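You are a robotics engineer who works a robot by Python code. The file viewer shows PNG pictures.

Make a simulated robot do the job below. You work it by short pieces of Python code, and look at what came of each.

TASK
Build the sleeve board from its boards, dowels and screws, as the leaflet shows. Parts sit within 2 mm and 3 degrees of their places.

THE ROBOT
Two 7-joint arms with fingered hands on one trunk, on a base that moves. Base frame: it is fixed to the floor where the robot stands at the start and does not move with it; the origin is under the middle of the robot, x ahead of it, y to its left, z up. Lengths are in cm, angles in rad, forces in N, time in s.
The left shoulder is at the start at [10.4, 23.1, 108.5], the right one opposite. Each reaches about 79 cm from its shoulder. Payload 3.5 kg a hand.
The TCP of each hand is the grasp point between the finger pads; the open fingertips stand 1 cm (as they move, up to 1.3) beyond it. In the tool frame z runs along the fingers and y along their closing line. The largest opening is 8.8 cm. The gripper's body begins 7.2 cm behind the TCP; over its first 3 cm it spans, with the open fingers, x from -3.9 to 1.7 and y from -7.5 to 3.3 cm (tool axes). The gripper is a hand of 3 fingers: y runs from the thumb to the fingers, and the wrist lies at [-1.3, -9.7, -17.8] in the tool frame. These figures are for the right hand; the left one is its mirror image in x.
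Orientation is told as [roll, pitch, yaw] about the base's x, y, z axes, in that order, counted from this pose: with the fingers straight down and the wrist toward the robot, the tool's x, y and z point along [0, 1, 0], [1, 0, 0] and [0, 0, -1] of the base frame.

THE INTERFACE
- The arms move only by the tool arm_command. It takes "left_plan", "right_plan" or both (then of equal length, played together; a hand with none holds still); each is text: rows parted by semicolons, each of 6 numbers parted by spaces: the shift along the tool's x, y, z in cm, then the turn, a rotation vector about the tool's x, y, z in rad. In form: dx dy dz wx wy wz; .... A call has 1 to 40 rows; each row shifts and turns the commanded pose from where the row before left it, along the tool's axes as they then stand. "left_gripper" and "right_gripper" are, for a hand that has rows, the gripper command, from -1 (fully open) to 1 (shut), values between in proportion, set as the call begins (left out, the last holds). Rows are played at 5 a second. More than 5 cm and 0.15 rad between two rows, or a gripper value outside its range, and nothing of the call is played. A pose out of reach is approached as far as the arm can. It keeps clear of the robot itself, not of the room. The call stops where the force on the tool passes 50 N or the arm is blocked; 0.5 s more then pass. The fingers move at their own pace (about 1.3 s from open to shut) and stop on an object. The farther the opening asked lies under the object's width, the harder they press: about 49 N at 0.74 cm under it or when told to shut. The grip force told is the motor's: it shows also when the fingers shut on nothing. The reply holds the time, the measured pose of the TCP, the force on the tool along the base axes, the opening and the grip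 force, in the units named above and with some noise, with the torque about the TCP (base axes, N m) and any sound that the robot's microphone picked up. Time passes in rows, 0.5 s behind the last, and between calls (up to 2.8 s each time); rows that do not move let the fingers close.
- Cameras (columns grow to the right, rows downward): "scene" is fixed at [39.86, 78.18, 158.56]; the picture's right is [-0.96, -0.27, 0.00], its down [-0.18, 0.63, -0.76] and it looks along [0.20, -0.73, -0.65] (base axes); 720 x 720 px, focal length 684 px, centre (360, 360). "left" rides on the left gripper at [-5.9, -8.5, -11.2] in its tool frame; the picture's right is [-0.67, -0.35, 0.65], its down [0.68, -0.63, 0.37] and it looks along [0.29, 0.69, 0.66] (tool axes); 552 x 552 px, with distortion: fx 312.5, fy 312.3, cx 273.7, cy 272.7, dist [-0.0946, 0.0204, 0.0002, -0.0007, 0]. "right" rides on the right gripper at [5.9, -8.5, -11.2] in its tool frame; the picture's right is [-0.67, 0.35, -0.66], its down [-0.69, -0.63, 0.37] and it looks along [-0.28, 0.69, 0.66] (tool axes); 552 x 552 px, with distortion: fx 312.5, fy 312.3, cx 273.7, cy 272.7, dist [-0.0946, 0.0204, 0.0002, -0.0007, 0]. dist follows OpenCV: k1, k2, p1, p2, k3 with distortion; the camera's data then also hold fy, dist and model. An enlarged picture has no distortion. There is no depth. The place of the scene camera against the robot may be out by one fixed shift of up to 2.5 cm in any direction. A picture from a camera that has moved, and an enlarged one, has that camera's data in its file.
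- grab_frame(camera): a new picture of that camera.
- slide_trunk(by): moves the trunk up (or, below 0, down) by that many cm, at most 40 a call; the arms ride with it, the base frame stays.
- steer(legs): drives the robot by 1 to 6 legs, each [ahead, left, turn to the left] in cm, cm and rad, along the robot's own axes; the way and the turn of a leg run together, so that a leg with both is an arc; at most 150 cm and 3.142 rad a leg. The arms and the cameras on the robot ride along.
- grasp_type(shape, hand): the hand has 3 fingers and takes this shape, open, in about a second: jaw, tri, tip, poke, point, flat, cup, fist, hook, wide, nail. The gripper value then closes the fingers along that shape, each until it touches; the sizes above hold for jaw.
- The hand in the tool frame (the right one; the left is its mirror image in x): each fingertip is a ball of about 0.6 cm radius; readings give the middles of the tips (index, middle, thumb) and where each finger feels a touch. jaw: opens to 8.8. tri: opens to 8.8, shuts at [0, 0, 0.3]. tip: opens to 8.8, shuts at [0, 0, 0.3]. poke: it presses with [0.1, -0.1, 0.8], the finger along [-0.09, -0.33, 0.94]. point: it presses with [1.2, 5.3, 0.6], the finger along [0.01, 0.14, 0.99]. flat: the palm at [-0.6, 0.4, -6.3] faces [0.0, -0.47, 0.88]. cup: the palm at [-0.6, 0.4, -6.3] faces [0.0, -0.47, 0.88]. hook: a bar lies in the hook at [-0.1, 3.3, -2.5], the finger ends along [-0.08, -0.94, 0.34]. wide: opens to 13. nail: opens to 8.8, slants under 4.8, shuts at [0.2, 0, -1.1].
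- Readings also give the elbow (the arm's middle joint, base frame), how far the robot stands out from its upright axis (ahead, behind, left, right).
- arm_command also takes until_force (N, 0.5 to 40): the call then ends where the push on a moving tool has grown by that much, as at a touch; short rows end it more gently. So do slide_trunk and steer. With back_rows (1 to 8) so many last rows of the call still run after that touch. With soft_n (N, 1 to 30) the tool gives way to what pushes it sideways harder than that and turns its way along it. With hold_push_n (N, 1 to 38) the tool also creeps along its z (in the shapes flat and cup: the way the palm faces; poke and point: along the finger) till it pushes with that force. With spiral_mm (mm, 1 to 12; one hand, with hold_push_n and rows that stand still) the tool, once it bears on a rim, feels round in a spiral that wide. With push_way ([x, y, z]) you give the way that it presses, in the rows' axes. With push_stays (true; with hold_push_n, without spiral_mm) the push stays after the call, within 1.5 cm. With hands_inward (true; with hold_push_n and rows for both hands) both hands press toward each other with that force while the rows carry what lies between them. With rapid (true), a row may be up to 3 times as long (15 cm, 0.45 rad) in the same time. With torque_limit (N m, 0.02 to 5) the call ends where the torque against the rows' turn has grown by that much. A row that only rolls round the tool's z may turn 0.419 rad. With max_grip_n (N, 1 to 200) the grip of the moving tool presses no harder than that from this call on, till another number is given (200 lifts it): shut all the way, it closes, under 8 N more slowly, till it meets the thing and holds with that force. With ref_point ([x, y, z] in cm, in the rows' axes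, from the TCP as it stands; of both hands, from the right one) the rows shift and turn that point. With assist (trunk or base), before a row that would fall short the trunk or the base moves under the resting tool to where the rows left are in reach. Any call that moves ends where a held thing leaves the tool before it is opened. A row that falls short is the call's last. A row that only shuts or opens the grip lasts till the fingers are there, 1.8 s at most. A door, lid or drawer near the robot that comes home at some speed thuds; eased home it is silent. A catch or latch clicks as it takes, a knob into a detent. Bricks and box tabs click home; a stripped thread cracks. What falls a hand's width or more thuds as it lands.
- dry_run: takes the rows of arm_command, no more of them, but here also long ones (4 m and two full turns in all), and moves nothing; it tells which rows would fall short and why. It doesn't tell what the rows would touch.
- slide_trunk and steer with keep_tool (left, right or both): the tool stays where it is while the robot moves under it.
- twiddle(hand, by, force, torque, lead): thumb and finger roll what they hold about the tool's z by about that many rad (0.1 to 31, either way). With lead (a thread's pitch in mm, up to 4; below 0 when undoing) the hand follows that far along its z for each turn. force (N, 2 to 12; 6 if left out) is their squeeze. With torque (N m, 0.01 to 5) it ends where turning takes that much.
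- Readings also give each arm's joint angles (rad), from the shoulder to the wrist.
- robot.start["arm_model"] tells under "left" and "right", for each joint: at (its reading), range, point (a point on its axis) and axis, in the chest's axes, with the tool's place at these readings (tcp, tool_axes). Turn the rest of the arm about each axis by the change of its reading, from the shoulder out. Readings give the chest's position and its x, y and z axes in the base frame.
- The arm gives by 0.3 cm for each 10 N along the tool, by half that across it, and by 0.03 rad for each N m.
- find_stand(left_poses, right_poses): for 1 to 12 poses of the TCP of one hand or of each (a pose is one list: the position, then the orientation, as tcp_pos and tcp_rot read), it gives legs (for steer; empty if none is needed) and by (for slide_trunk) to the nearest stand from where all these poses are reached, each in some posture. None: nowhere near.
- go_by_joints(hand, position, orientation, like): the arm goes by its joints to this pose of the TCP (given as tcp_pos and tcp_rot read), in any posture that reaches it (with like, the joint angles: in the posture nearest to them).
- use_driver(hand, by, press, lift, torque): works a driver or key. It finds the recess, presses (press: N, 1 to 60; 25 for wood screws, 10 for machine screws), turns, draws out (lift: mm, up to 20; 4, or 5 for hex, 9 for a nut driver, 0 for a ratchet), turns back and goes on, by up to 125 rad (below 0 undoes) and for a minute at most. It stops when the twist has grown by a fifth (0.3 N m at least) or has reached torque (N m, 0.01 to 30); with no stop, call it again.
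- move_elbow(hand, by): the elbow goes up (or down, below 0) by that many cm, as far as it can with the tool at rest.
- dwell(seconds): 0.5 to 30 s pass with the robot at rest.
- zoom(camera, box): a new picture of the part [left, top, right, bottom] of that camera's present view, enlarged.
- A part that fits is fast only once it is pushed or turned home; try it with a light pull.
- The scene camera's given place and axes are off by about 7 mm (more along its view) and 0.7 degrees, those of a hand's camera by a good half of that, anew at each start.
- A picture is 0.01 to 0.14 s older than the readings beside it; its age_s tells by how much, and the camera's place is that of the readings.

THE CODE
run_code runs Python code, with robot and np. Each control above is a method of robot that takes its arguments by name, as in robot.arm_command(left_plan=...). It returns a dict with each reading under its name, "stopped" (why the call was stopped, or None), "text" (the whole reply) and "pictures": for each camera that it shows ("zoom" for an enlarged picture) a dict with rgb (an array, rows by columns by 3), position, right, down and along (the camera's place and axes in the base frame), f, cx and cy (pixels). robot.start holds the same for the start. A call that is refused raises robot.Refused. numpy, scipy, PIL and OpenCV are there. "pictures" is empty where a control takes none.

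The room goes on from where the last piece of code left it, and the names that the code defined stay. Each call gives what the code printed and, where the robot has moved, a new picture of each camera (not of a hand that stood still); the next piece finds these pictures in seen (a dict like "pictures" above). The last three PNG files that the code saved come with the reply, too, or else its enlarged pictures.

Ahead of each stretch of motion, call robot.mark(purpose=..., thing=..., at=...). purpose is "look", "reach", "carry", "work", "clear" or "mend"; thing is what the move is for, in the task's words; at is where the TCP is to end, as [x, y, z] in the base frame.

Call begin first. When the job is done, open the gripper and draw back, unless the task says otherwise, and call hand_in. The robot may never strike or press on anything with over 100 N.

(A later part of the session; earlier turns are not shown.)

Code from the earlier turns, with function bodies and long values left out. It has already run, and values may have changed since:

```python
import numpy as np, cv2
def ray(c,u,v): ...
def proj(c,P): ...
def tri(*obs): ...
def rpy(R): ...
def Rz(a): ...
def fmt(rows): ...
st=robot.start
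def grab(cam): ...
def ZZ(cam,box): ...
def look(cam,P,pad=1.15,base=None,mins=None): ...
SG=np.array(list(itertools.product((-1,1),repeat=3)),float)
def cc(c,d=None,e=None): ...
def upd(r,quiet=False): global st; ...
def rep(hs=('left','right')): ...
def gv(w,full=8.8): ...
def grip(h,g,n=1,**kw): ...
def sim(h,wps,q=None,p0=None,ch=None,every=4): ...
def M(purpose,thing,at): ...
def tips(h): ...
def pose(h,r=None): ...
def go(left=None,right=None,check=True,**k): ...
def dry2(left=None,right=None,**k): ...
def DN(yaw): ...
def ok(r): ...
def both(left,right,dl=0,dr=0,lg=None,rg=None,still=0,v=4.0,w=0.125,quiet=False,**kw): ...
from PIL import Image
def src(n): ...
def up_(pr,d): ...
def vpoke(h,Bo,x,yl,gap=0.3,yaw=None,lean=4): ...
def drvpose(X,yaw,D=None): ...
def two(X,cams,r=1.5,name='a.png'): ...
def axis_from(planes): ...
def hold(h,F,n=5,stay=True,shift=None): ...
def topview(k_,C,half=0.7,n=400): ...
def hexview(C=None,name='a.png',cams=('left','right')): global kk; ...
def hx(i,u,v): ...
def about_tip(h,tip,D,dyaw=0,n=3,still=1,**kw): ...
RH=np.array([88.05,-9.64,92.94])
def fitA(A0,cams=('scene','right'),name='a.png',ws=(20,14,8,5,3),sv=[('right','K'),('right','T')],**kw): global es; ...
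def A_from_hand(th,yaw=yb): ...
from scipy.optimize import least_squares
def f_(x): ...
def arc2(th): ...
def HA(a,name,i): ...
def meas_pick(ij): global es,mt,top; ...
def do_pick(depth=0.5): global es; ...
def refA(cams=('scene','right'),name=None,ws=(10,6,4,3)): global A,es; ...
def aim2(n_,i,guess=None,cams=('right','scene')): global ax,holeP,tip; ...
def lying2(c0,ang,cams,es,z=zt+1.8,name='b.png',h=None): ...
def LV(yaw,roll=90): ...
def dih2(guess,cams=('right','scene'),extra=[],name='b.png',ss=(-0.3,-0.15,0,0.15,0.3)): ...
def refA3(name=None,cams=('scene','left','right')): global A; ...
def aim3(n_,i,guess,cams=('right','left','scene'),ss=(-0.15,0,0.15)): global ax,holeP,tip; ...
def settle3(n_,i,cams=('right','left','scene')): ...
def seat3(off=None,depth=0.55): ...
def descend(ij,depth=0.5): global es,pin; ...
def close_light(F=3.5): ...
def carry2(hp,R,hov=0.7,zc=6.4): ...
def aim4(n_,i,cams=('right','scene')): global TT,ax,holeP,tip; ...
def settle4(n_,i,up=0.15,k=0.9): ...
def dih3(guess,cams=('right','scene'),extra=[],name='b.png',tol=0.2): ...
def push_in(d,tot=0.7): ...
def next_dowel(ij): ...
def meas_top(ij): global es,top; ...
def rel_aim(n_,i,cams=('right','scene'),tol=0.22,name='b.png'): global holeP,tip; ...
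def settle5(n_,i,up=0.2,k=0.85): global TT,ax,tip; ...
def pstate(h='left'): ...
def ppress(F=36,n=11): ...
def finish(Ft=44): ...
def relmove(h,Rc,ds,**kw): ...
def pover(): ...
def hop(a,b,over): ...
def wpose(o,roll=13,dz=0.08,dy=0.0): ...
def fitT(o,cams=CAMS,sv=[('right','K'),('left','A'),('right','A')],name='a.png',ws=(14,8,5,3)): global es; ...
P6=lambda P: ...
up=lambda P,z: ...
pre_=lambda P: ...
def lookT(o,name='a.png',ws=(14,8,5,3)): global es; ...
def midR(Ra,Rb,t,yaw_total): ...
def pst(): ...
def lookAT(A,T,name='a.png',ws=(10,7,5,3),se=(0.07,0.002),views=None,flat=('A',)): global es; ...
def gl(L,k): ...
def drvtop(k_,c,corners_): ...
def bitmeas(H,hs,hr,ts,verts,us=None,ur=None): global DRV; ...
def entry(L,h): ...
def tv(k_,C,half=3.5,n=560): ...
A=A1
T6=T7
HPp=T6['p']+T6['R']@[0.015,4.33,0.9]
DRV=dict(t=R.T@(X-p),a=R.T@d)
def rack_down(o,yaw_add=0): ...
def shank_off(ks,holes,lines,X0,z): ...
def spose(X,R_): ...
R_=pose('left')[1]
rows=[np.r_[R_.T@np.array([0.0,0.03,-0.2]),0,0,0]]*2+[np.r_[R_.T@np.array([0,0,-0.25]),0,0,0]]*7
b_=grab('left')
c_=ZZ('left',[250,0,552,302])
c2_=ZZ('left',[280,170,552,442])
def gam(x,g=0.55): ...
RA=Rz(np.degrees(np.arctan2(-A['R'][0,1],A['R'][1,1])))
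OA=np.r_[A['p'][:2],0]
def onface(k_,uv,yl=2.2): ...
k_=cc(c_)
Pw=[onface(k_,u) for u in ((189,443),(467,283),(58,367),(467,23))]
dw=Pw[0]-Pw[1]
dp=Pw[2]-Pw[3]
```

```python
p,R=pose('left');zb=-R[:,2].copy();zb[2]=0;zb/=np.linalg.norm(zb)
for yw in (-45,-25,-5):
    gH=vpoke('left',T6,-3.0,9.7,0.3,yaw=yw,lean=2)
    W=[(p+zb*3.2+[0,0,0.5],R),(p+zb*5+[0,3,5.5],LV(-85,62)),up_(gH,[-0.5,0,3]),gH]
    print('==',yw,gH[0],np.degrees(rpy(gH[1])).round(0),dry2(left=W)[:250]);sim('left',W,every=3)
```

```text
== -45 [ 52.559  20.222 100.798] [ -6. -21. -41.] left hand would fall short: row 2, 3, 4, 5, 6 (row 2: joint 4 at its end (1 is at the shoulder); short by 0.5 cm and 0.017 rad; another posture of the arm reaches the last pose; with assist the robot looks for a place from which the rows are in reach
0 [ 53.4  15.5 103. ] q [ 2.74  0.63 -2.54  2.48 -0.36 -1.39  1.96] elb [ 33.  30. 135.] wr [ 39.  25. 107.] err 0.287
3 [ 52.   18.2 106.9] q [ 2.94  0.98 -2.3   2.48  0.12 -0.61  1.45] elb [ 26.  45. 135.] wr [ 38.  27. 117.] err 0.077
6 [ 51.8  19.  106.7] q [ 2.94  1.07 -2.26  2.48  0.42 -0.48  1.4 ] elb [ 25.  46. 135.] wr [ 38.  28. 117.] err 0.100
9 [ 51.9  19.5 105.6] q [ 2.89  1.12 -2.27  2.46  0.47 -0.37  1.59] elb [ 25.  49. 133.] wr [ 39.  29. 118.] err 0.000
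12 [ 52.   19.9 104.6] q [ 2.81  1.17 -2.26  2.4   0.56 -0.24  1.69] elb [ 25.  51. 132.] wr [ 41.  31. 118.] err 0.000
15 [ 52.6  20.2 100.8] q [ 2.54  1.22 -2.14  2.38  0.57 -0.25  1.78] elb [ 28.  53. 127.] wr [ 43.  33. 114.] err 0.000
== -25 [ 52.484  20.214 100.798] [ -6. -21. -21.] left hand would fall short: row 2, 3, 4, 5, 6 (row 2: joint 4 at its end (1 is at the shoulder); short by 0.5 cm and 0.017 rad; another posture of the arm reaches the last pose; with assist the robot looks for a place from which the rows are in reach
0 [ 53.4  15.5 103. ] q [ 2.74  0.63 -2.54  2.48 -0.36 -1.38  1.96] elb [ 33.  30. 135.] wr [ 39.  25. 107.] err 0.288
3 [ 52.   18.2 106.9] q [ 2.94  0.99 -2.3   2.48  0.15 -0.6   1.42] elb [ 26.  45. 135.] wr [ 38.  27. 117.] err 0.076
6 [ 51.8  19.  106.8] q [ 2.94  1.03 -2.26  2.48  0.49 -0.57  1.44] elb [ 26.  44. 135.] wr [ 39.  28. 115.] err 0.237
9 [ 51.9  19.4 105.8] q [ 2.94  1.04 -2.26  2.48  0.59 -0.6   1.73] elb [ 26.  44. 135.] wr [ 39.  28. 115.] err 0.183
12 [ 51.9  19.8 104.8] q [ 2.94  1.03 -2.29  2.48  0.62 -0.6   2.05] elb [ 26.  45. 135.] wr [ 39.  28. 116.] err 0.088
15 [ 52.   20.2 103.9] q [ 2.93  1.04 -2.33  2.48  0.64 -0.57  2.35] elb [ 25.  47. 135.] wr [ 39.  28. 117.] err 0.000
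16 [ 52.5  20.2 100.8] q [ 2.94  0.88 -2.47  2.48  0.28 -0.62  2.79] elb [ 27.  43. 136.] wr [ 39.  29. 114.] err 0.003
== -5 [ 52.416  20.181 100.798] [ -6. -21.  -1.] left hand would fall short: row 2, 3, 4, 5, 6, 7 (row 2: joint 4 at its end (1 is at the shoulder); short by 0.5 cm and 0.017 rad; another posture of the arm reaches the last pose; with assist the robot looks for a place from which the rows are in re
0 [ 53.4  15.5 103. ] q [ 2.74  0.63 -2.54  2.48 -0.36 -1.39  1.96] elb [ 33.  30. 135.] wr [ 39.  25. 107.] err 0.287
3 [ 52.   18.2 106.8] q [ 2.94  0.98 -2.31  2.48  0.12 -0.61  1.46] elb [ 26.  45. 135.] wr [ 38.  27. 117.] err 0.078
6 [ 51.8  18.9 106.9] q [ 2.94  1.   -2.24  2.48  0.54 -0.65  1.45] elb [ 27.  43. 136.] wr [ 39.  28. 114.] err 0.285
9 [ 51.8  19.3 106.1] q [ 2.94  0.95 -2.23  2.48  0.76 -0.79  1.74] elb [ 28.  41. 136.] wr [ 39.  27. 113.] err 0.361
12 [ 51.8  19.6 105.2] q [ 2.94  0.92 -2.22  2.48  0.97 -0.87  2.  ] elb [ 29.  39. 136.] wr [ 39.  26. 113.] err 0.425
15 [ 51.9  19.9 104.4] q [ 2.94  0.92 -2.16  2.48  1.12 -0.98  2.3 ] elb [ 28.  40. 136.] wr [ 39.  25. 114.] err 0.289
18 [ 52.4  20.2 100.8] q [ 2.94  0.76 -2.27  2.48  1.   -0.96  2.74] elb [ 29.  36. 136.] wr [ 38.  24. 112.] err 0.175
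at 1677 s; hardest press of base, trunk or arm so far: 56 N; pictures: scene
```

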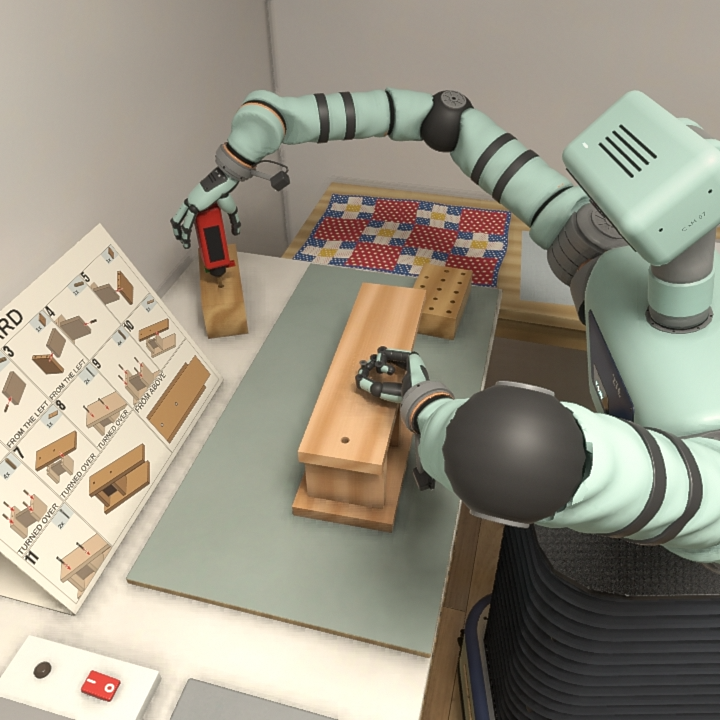

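```python
for yw in (-50,-60):
    gH=vpoke('left',T6,-3.0,9.5,0.3,yaw=yw,lean=2)
    W=[(p+[0,0.15,2.8],R),(np.array([55.5,18.5,107.2]),LV(-92,55)),up_(gH,[0.8,0.5,5.5]),gH]
    print('==',yw,gH[0],np.degrees(rpy(gH[1])).round(0),dry2(left=W)[:250]);sim('left',W,every=2)
```

```text
== -50 [ 52.588  20.021 100.798] [ -6. -21. -46.] every row is in reach
left fingertips at the last pose, as now bent (base frame): [[52.3, 19.9, 102.1], [52.0, 22.3, 105.2], [51.6, 21.0, 101.7]]
0 [ 56.5  15.1 105.1] q [ 2.53  0.94 -2.21  2.43 -0.35 -0.96  1.53] elb [ 34.  47. 129.] wr [ 41.  28. 109.] err 0.000
2 [ 56.   16.9 106.2] q [ 2.75  1.01 -2.27  2.42 -0.24 -0.61  1.56] elb [ 29.  47. 132.] wr [ 41.  29. 114.] err 0.000
4 [ 55.4  18.5 107.2] q [ 2.91  1.02 -2.33  2.34 -0.17 -0.25  1.58] elb [ 26.  46. 135.] wr [ 42.  29. 119.] err 0.000
6 [ 55.  19. 107.] q [ 2.9   1.06 -2.32  2.32 -0.08 -0.16  1.67] elb [ 26.  47. 134.] wr [ 43.  29. 119.] err 0.000
8 [ 54.6  19.4 106.8] q [ 2.88  1.09 -2.31  2.29  0.   -0.08  1.76] elb [ 25.  48. 133.] wr [ 43.  30. 120.] err 0.000
10 [ 54.2  19.8 106.6] q [ 2.86  1.12 -2.31  2.27  0.09 -0.01  1.85] elb [ 25.  49. 133.] wr [ 44.  31. 120.] err 0.000
12 [ 53.7  20.2 106.4] q [ 2.84  1.15 -2.32  2.25  0.18  0.06  1.94] elb [ 25.  50. 132.] wr [ 44.  33. 120.] err 0.000
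14 [ 53.2  20.4 104.7] q [ 2.76  1.18 -2.3   2.27  0.25  0.04  2.  ] elb [ 26.  51. 131.] wr [ 45.  34. 118.] err 0.000
15 [ 52.6  20.  100.8] q [ 2.58  1.19 -2.2   2.33  0.25 -0.11  1.98] elb [ 29.  53. 128.] wr [ 44.  33. 114.] err 0.000
== -60 [ 52.625  20.011 100.798] [ -6. -21. -56.] every row is in reach
left fingertips at the last pose, as now bent (base frame): [[52.3, 19.9, 102.0], [52.4, 22.4, 105.1], [51.8, 21.1, 101.6]]
0 [ 56.5  15.  105.1] q [ 2.53  0.94 -2.21  2.43 -0.36 -0.96  1.53] elb [ 34.  47. 129.] wr [ 41.  28. 109.] err 0.000
2 [ 56.   16.8 106.2] q [ 2.74  1.   -2.27  2.42 -0.25 -0.63  1.56] elb [ 29.  47. 132.] wr [ 41.  28. 114.] err 0.000
4 [ 55.5  18.5 107.2] q [ 2.92  1.02 -2.34  2.34 -0.18 -0.25  1.57] elb [ 26.  46. 135.] wr [ 42.  29. 118.] err 0.000
6 [ 55.1  18.9 107. ] q [ 2.88  1.07 -2.3   2.3  -0.13 -0.1   1.64] elb [ 26.  48. 134.] wr [ 43.  30. 119.] err 0.000
8 [ 54.6  19.4 106.8] q [ 2.83  1.11 -2.27  2.25 -0.07  0.03  1.71] elb [ 26.  49. 133.] wr [ 44.  31. 120.] err 0.000
10 [ 54.2  19.8 106.6] q [ 2.79  1.15 -2.26  2.21 -0.    0.15  1.77] elb [ 26.  50. 132.] wr [ 45.  32. 120.] err 0.000
12 [ 53.8  20.2 106.4] q [ 2.74  1.18 -2.25  2.17  0.07  0.25  1.83] elb [ 26.  51. 131.] wr [ 47.  34. 120.] err 0.000
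14 [ 53.2  20.4 104.6] q [ 2.65  1.2  -2.22  2.18  0.13  0.27  1.87] elb [ 27.  52. 129.] wr [ 47.  35. 117.] err 0.000
15 [ 52.6  20.  100.8] q [ 2.51  1.2  -2.15  2.24  0.15  0.14  1.82] elb [ 29.  53. 127.] wr [ 47.  34. 114.] err 0.000
at 1677 s; hardest press of base, trunk or arm so far: 56 N; pictures: scene
```

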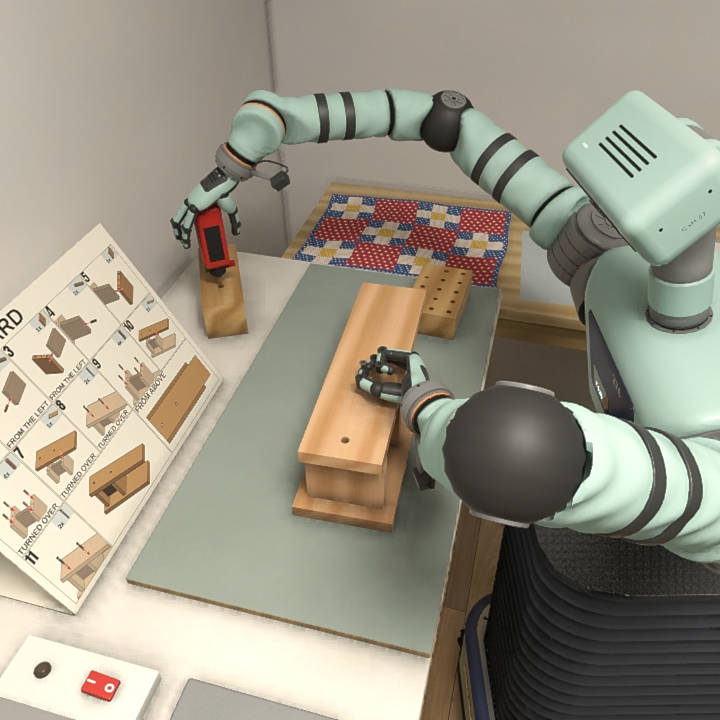

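```python
gH=vpoke('left',T6,-3.0,9.5,0.25,yaw=-52,lean=2)
M('clear','screw',p+[0,0,2.8])
grip('left',gv(2.8),1)
W=[(p+[0,0.15,2.8],R,1.0),(np.array([55.5,18.5,107.0]),LV(-92,55)),up_(gH,[0.6,0.4,4.5])]
t=dry2(left=W);assert t.startswith('every'),t
ok(go(left=W,v=2.5))
upd(robot.grasp_type(shape='poke',hand='left'),True);print(st['left_fingertips'])
kk=two(HPp+[0,0,1.5],('scene','left'),r=2.2)
```

```text
t 1678.0 stopped: None
  left [56.61, 14.55, 102.08] [  82.9   -4.  -102. ] F [0.0, -1.0, -0.4] M [-0.01, 0.03, -0.02] w 2.74 gf 0.1 elb [36.38, 47.3, 126.09] q [ 2.42  0.88 -2.21  2.44 -0.38 -1.1   1.49]
  | left joints allow a turn about the tool's z of: [0.873, -2.967]
  | hardest press of base, trunk or arm so far: 56 N
  | stops so far: 6, the hardest at 54 N
  tips [[-0.13, 1.95, -0.97], [0.7, -0.26, -4.04], [-0.14, -1.94, -1.1]]
rows 19
t 1682.3 stopped: None
  left [53.09, 20.4, 105.27] [ -5.5 -20.6 -48.2] F [-0.4, 0.5, 0.8] M [0.0, 0.0, -0.01] w 2.75 gf 0.0 elb [25.51, 50.43, 131.82] q [ 2.82  1.17 -2.35  2.25  0.4   0.13  1.82]
  | left joints allow a turn about the tool's z of: [6.109, -2.443]
  | hardest press of base, trunk or arm so far: 56 N
  | stops so far: 6, the hardest at 54 N
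[[-0.06, 0.39, 0.46], [0.67, -0.26, -3.55], [-0.99, 0.13, -3.15]]
at 1684 s; hardest press of base, trunk or arm so far: 56 N; pictures: scene, left, a.png
```

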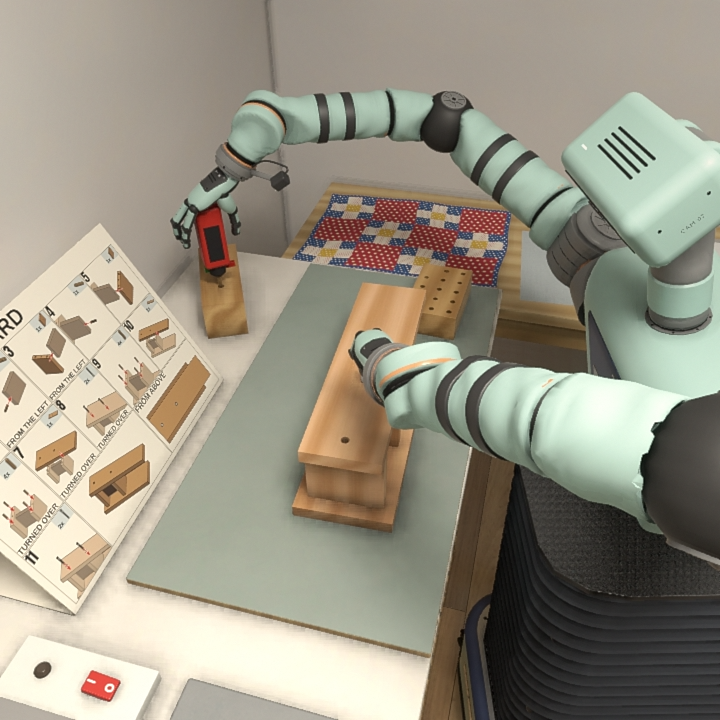

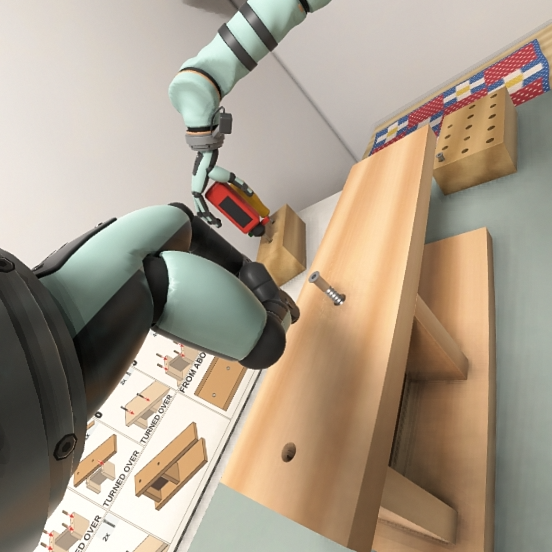

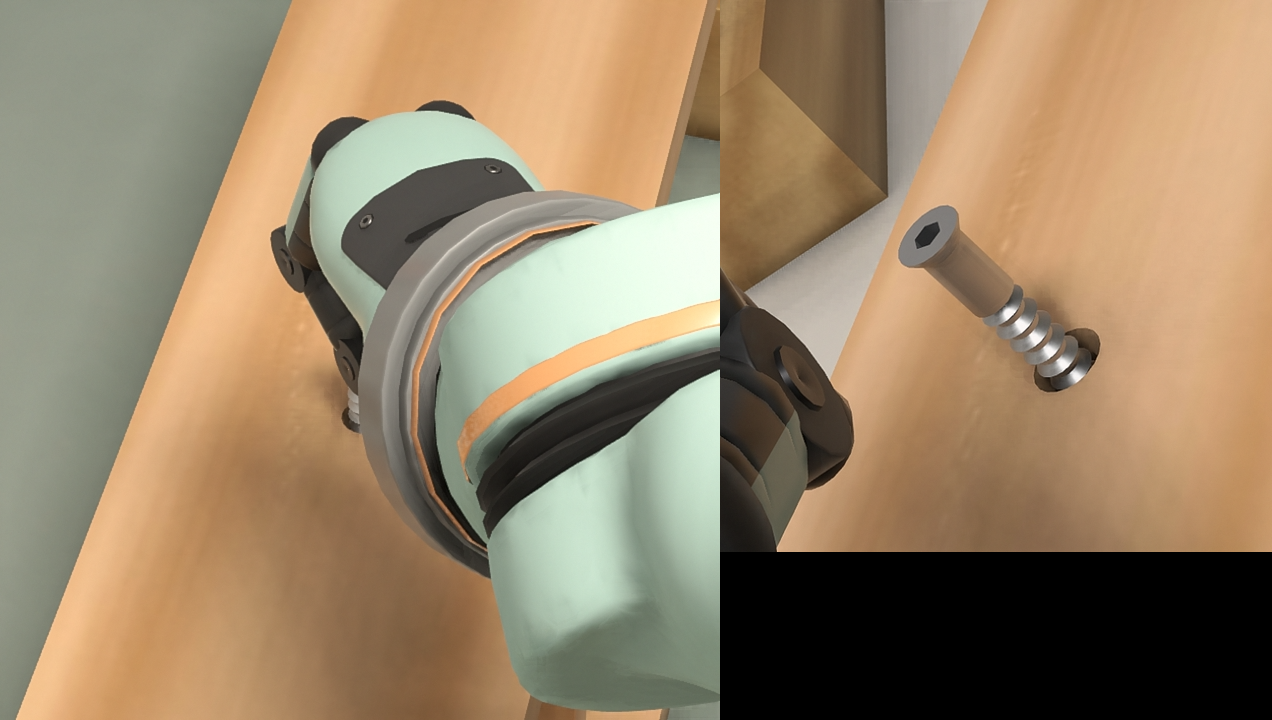

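```python
cs=two(np.array([87.8,-9.4,107]),('scene','right'),r=3)
Image.fromarray(topview(kk[1],HPp+[0,0,2.8],0.9,450)).save('b.png')
```

```text
at 1684 s; hardest press of base, trunk or arm so far: 56 N; pictures: a.png, b.png
```

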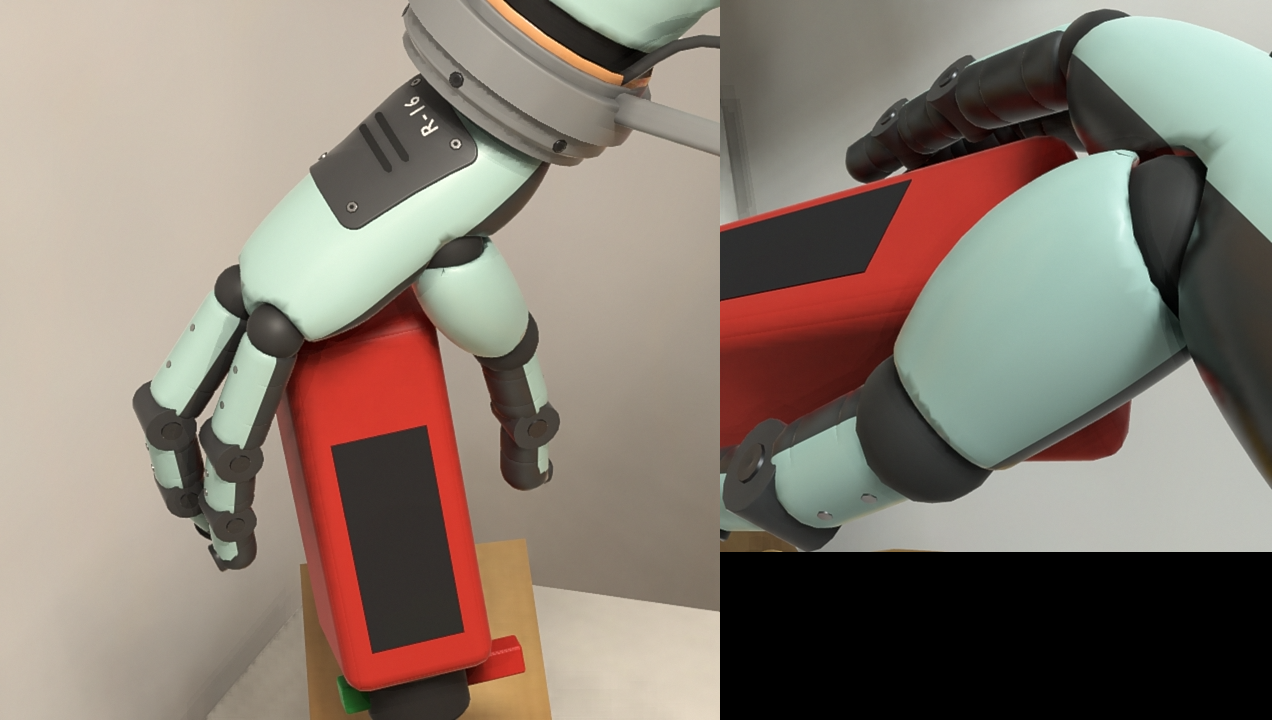

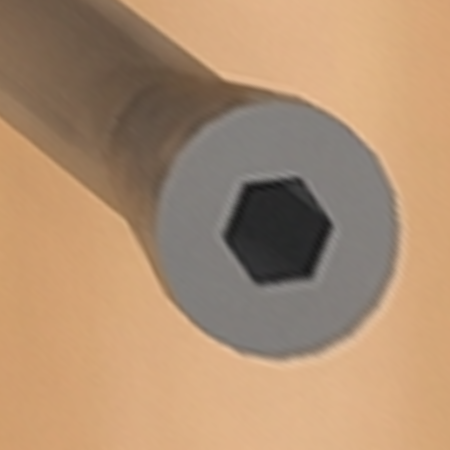

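```python
k0=cc(look('scene',np.array([88.05,-9.64,104])+SG*6,1.0))
def drvframe(top,yaw):
    z=(top-RH)/np.linalg.norm(top-RH);x=np.array([np.cos(np.radians(yaw)),np.sin(np.radians(yaw)),0]);x-=z*(x@z);x/=np.linalg.norm(x);return np.stack([x,np.cross(z,x),z],1)
top0=np.array([87.645,-9.352,108.62]);F0=drvframe(top0,48.0);LAB=[]
for uv in ((370,359),(461,333),(490,536),(402,564)):
    o_,d_=ray(k0,*uv);o_=F0.T@(o_-top0);d_=F0.T@d_;LAB.append(o_+d_*(2.02-o_[1])/d_[1])
LAB=np.array(LAB);print(LAB)
def drvfit(k_,uvs):
    f=lambda x:(proj(k_,np.r_[x[:2],108.62]+LAB@drvframe(np.r_[x[:2],108.62],x[2]).T)-np.array(uvs)).ravel()
    s=least_squares(f,[88,-9.6,45]);print(s.x,s.fun.round(1),np.sqrt(np.diag(np.linalg.inv(s.jac.T@s.jac))));return np.r_[s.x[:2],108.62],s.x[2]
top,ydr=drvfit(cs[0],[(331,446),(427,425),(465,631),(372,654)])
```

```text
[[ 1.262  2.02  -3.058]
 [-1.336  2.02  -3.082]
 [-1.379  2.02  -9.5  ]
 [ 1.245  2.02  -9.501]]
[88.418 -9.625 38.274] [-0.6 -0.5 -0.3 -0.1  0.9  0.9  0.6  0.1] [0.035 0.038 0.705]
at 1684 s; hardest press of base, trunk or arm so far: 56 N; pictures: 4796_zoom.png
```

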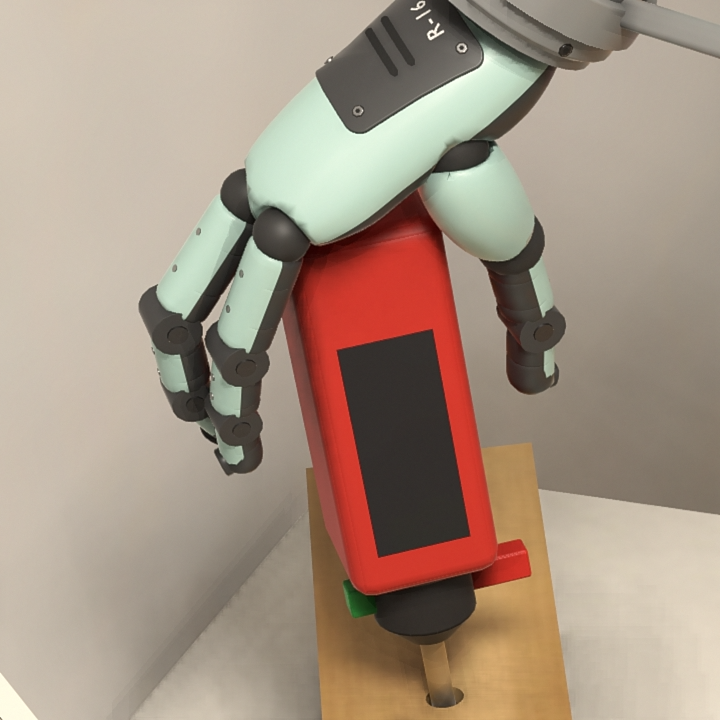

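```python
ax=top+(RH-top)*(108.62-103.3)/(108.62-92.94);R_=DN(ydr);G=ax-R_@np.array([-0.2,-0.3,0]);print(G)
M('reach','electric driver',G)
both([up_(gH,[0,0,1.0]),gH+(0.8,)],[(G+[0,0,0.15],R_,0.3)],lg=1,still=0,v=2.0,w=0.06,max_grip_n=25)
M('work','top board',gH[0]-[0,0,0.3])
hold('left',32,n=7);print(tips('left')[0])
def regrip(top,ydr,off=(-0.2,-0.3,0),move=True):
    global DRV
    ax=top+(RH-top)*(108.62-103.3)/(108.62-92.94);R_=DN(ydr);G=ax-R_@np.array(off)
    M('reach','electric driver',G)
    if move: ok(go(right=[(G,R_)],v=0.6,rg=gv(5.2),quiet=True,still=1))
    print(pose('right')[0]-G)
    grip('right',1,4,max_grip_n=18)
    p,R=pose('right');d=(RH-top)/np.linalg.norm(RH-top);DRV=dict(t=R.T@(top+d*22.1-p),a=R.T@d);print(DRV)
e_=pose('right')[0]-G;print(e_)
regrip(top,ydr,move=np.linalg.norm(e_)>0.3)
```

```text
[ 88.405  -9.287 103.3  ]
rows 6
t 1686.2 stopped: None
  left [52.64, 20.02, 100.73] [ -5.3 -21.1 -48.2] F [-0.5, 0.0, 0.1] M [0.01, 0.05, -0.01] w 0.0 gf 0.1 elb [28.06, 52.98, 127.86] q [ 2.58  1.21 -2.19  2.33  0.4  -0.07  1.78]
  right [88.34, -9.46, 103.4] [-0.3  0.2 38.3] F [0.0, -1.1, -0.6] M [0.01, 0.0, 0.04] w 6.94 gf 0.1 elb [53.88, -25.17, 118.19] q [ 2.02  1.26 -1.68  1.   -1.37  1.21  2.51]
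  | left joints allow a turn about the tool's z of: [6.283, -2.443]
  | right joints allow a turn about the tool's z of: [0.175, -0.349]
  | hardest press of base, trunk or arm so far: 56 N
  | stops so far: 6, the hardest at 54 N
t 1687.8 stopped: None
  left [52.5, 20.02, 100.38] [ -5.2 -21.9 -48.3] F [-0.3, 2.5, 31.4] M [-0.15, -0.1, 0.03] w 0.0 gf 0.0 elb [28.64, 53.84, 126.69] q [ 2.53  1.22 -2.15  2.34  0.39 -0.09  1.77]
  | left_touch: [[-0.14, 0.33, 0.81], -, -]
  | left joints allow a turn about the tool's z of: [6.283, -2.618]
  | hardest press of base, trunk or arm so far: 56 N
  | stops so far: 6, the hardest at 54 N
[ 52.371  19.822 100.2  ]
[-0.125 -0.063  0.2  ]
[-0.125 -0.063  0.2  ]
t 1690.9 stopped: None
  right [88.23, -9.28, 103.67] [-0.3  0.2 38.3] F [-0.9, -0.7, -0.1] M [-0.01, 0.02, 0.01] w 3.34 gf 18.2 elb [54.0, -24.94, 117.97] q [ 2.01  1.25 -1.68  0.98 -1.36  1.22  2.5 ]
  | left_touch: [[-0.08, 0.42, 0.79], -, -]
  | right_touch: [[0.54, 1.88, 0.21], [-0.88, 1.9, 0.33], [-0.02, -2.24, 0.2]]
  | right joints allow a turn about the tool's z of: [0.175, -0.349]
  | hardest press of base, trunk or arm so far: 56 N
  | stops so far: 6, the hardest at 54 N
  tips [[0.49, 2.2, 0.28], [-0.89, 2.22, 0.26], [0.04, -2.69, 0.15]]
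{'t': array([ 0.02 , -0.435, 17.145]), 'a': array([ 0.02 , -0.016,  1.   ])}
at 1691 s; hardest press of base, trunk or arm so far: 56 N; pictures: scene, right, left
```

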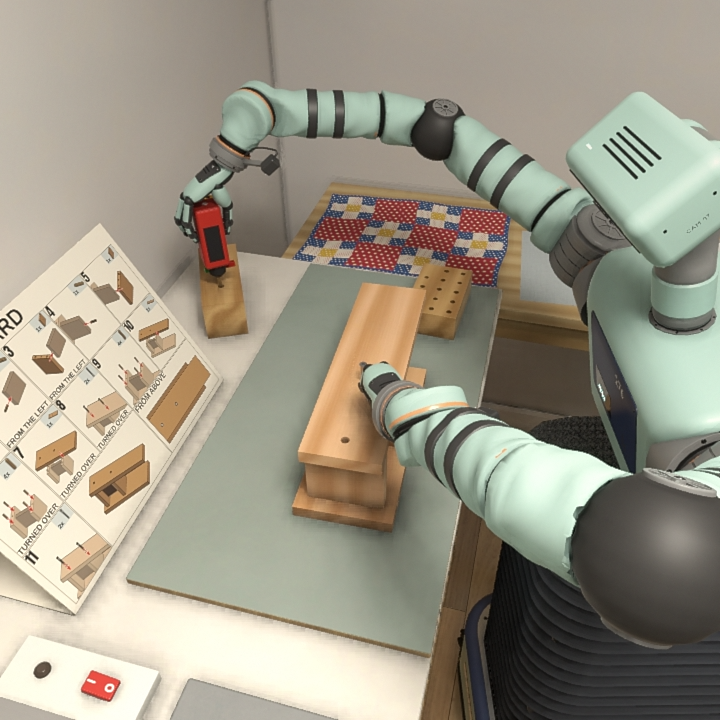

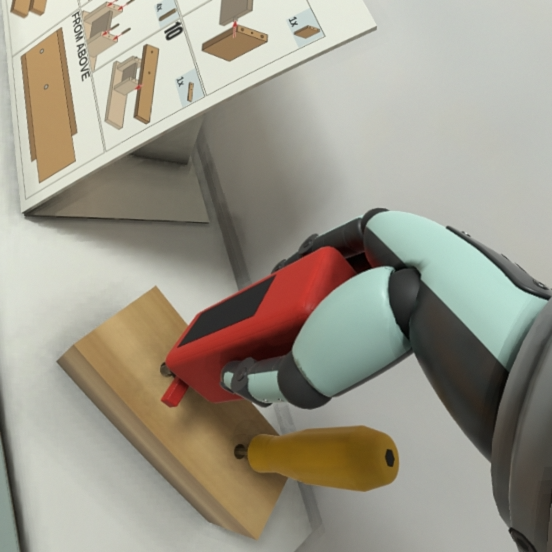

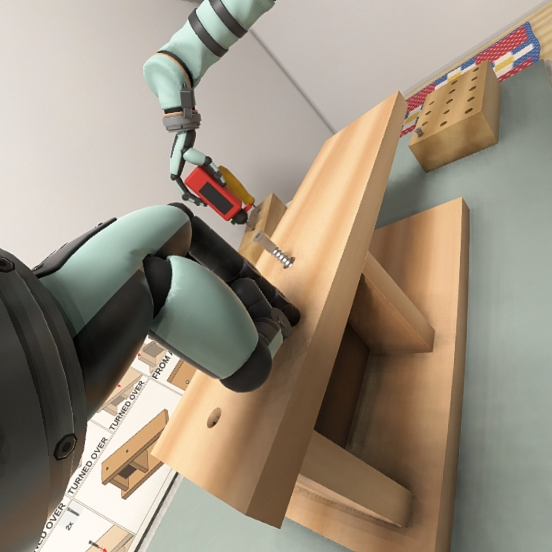

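```python
HP1=HPp+[0.1,0,2.85]
p,R=pose('right')
W=[(p+[0,0,8.2],R,1.5),(p+[-3,1,12],R,3),drvpose([72,2,105],75),drvpose(HP1+[2.5,-1.5,3.0],110)+(3,),drvpose(HP1+[0,0,1.3],110)+(1.2,)]
t=dry2(right=W);print(t[:200])
if t.startswith('every'):
    M('carry','electric driver',W[-1][0])
    ok(go(right=W,still=1));print(st['right_fingertips'],st['left_contact_force'])
    hexview(HP1+[0,0,0.5],cams=('left','right'))
    Image.fromarray(topview(kk[1],HP1,0.8,400)).save('b.png')
```

```text
every row is in reach
right fingertips at the last pose, as now bent (base frame): [[54.5, 16.6, 120.8], [55.8, 17.0, 120.8], [56.6, 12.1, 120.8]]
rows 24
t 1696.9 stopped: None
  right [55.73, 14.49, 121.02] [ -1.4  -1.1 110. ] F [0.3, 0.9, -3.2] M [0.0, 0.02, -0.01] w 3.24 gf 18.1 elb [51.02, -19.61, 127.19] q [ 2.42  1.1  -1.41  1.51 -1.06  1.61  2.07]
  | left_touch: [[-0.04, 0.58, 0.79], -, -]
  | right_touch: [[0.62, 1.93, 0.26], [-0.79, 1.91, 0.28], [0.07, -2.35, 0.3]]
  | right joints allow a turn about the tool's z of: [0.698, -1.047]
  | hardest press of base, trunk or arm so far: 56 N
  | stops so far: 6, the hardest at 54 N
[[0.56, 2.25, 0.24], [-0.8, 2.14, 0.33], [0.07, -2.7, 0.28]] [-3.9, 4.9, 31.6]
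at 1697 s; hardest press of base, trunk or arm so far: 56 N; pictures: scene, right, a.png, b.png
```

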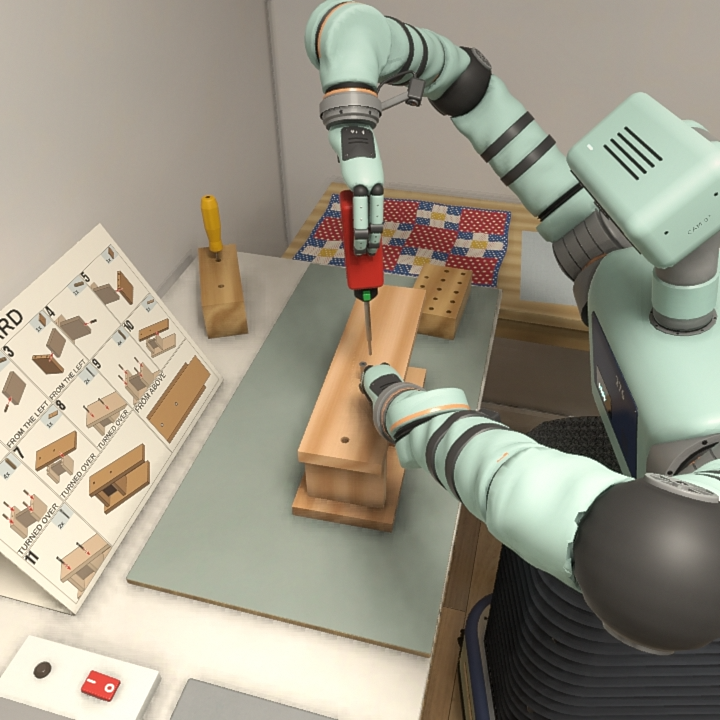

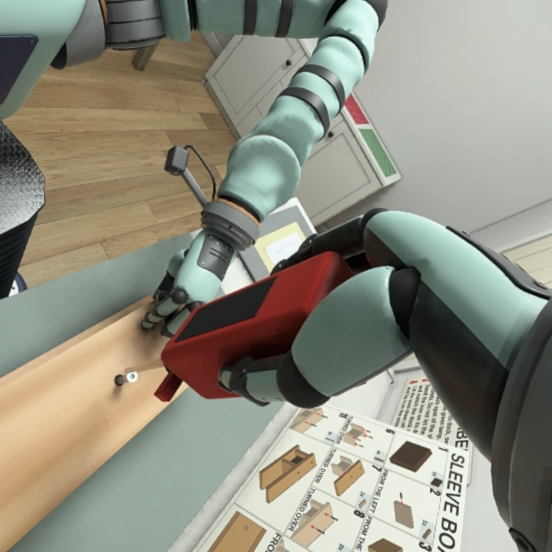

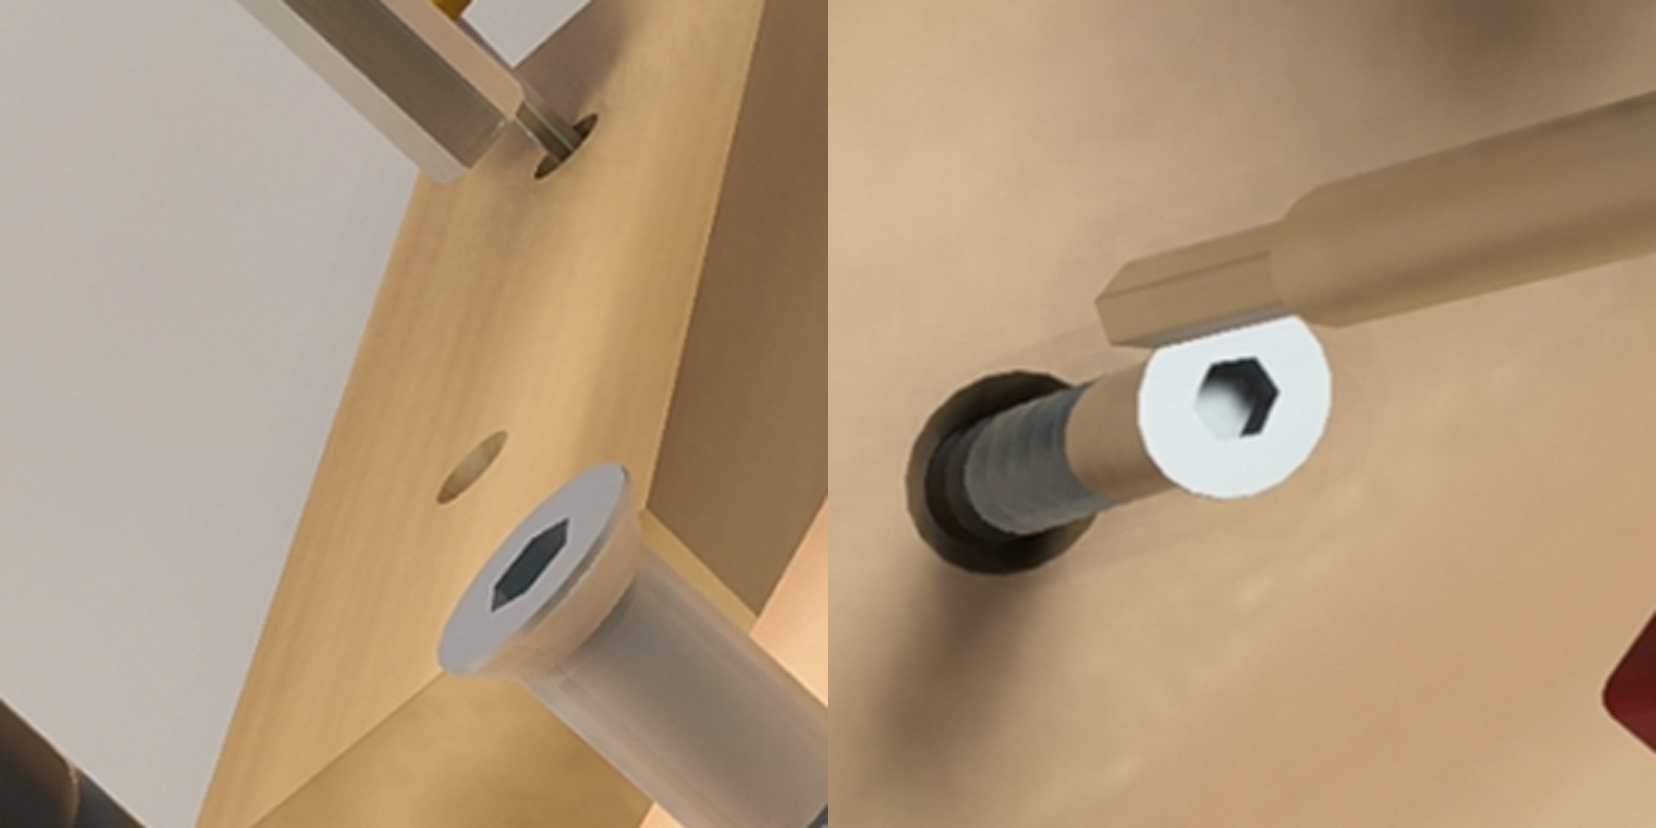

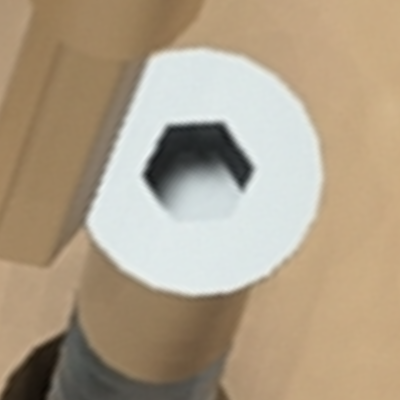

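```python
o,ang,D_=bitmeas(HP1,(532,563),(1236,396),(482,139),[(1124,264),(1096,301),(1111,344),(1153,348)],us=(337,0),ur=(1655,172));print(ang)
print(tri((kk[0],*hx(0,532,563)),(kk[1],*hx(1,1236,396))),HP1)
ds=axis_from([(kk[0],hx(0,532,563),hx(0,775,790)),(kk[1],hx(1,1236,396),hx(1,1003,472))])
```

```text
[-0.775 -0.624  1.273] [0.008, 0.008]
radii [0.222 0.208 0.216 0.222] angles [ 168.7 -131.6  -67.   -11.3] [48.7 48.4 53.  48.7]
axis [-0.05   0.012 -0.999] lean [-2.9  0.7] cond [1.16 0.82]
{'t': array([ 1.079, -0.447, 17.113]), 'a': array([0.068, 0.008, 0.998])}
-10.311512827759167
(array([ 55.924,  14.904, 102.703]), [0.031, 0.031]) [ 55.929  14.794 102.607]
axis [-0.017 -0.009 -1.   ] lean [-0.9 -0.5] cond [1.16 0.82]
at 1697 s; hardest press of base, trunk or arm so far: 56 N; pictures: none, as the robot has not moved
```

```python
DRV=D_;DRV['a']=np.array([0.068,0.0,0.998])
yw=np.degrees(st['right_tcp_rot'][2])+14.3
g=drvpose(HP1+[0,0,0.3],yw)
M('reach','screw',g[0])
ok(go(right=[g],v=0.45,w=0.08,still=1));hexview(HP1+[0,0,0.1],cams=('left','right'))
print(pose('right')[0]+pose('right')[1]@DRV['t']-HP1)
```

```text
rows 7
t 1698.5 stopped: None
  right [55.66, 15.15, 120.02] [ -3.7  -0.3 124.4] F [-0.1, -0.1, -3.5] M [0.01, 0.01, -0.02] w 3.24 gf 18.4 elb [52.0, -17.76, 126.55] q [ 2.38  1.04 -1.38  1.45 -1.05  1.72  1.78]
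  | left_touch: [[0.01, 0.59, 0.79], -, -]
  | right_touch: [[0.58, 1.95, 0.34], [-0.74, 1.89, 0.28], [0.13, -2.39, 0.28]]
  | right joints allow a turn about the tool's z of: [0.873, -0.873]
  | hardest press of base, trunk or arm so far: 56 N
  | stops so far: 6, the hardest at 54 N
[-0.036  0.078  0.265]
at 1699 s; hardest press of base, trunk or arm so far: 56 N; pictures: scene, right, a.png
```

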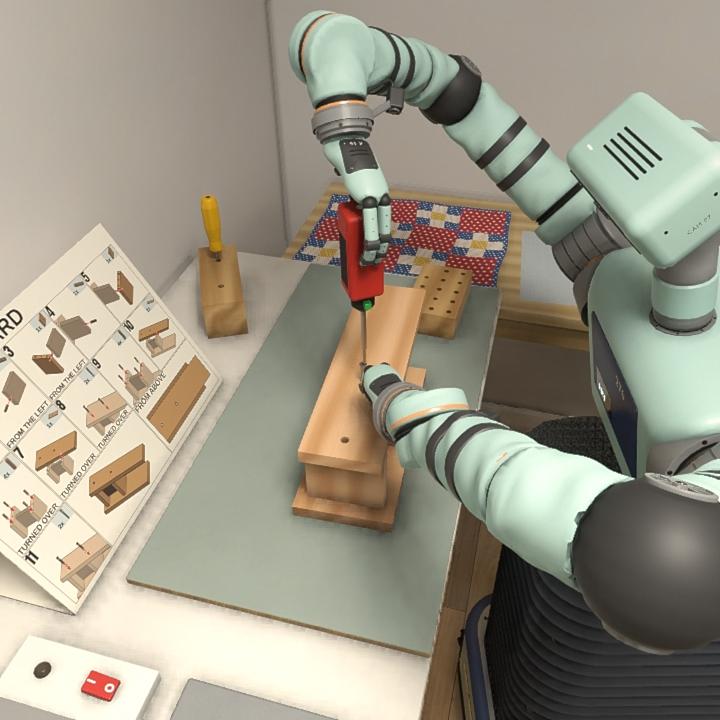

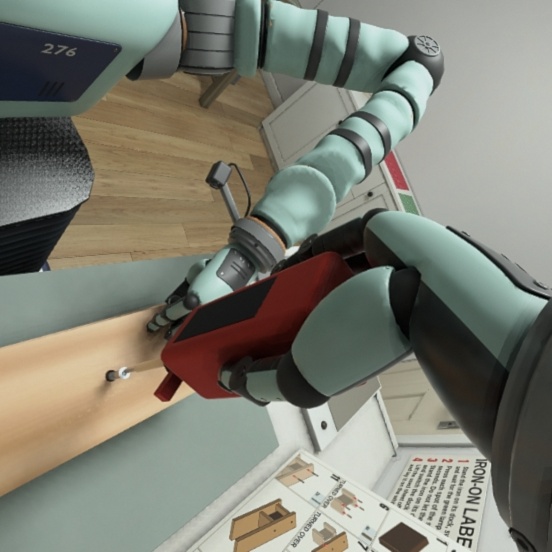

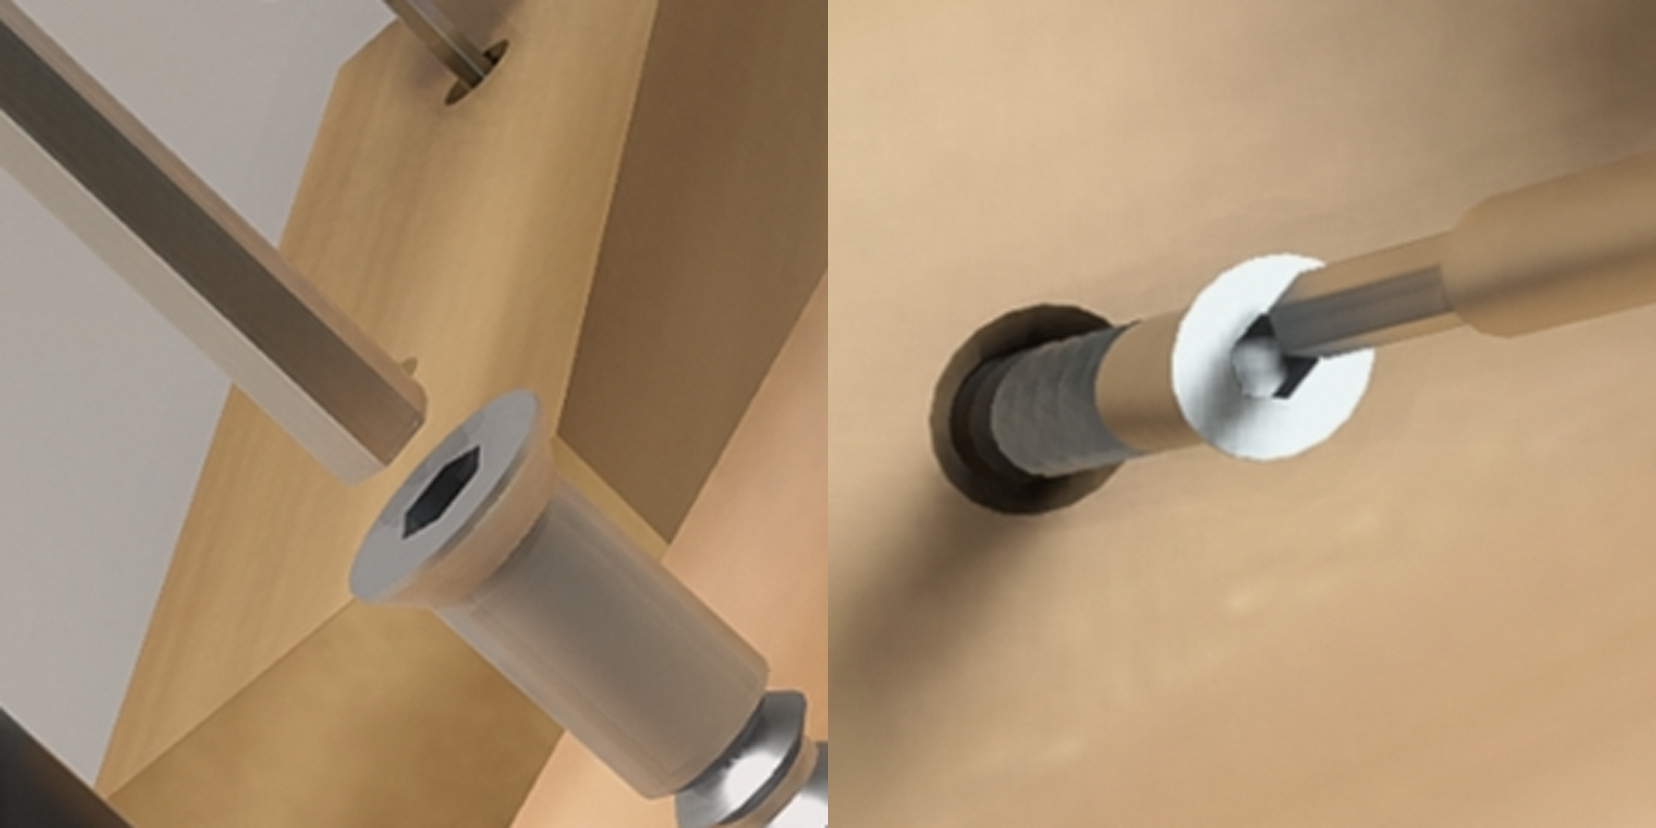

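```python
o,ang,D_=bitmeas(HP1,(443,493),(1274,356),(387,434),[(1301,273),(1269,310),(1277,349),(1320,357)],us=(0,82),ur=(1655,227));print(ang)
DRV['t']=D_['t']
about_tip('right',HP1+o,[-o[0]*0.8,-o[1]*0.8,-(o[2]-0.15)],dyaw=0,n=2,still=1);hexview(HP1+[0,0,0.1],cams=('left','right'))
print(pose('right')[0]+pose('right')[1]@DRV['t']-HP1)
```

```text
[-0.14   0.089  0.35 ] [0.003, 0.003]
radii [0.216 0.207 0.221 0.216] angles [ 177.8 -117.2  -62.2   -2.2] [57.8  2.8 57.8 57.8]
axis [-0.015 -0.026 -1.   ] lean [-0.9 -1.5] cond [1.23 0.7 ]
{'t': array([ 1.153, -0.377, 17.023]), 'a': array([ 0.092, -0.018,  0.996])}
-0.9359795118525508
[-0.12   0.099  0.2  ]
at 1699 s; hardest press of base, trunk or arm so far: 56 N; pictures: scene, a.png
```

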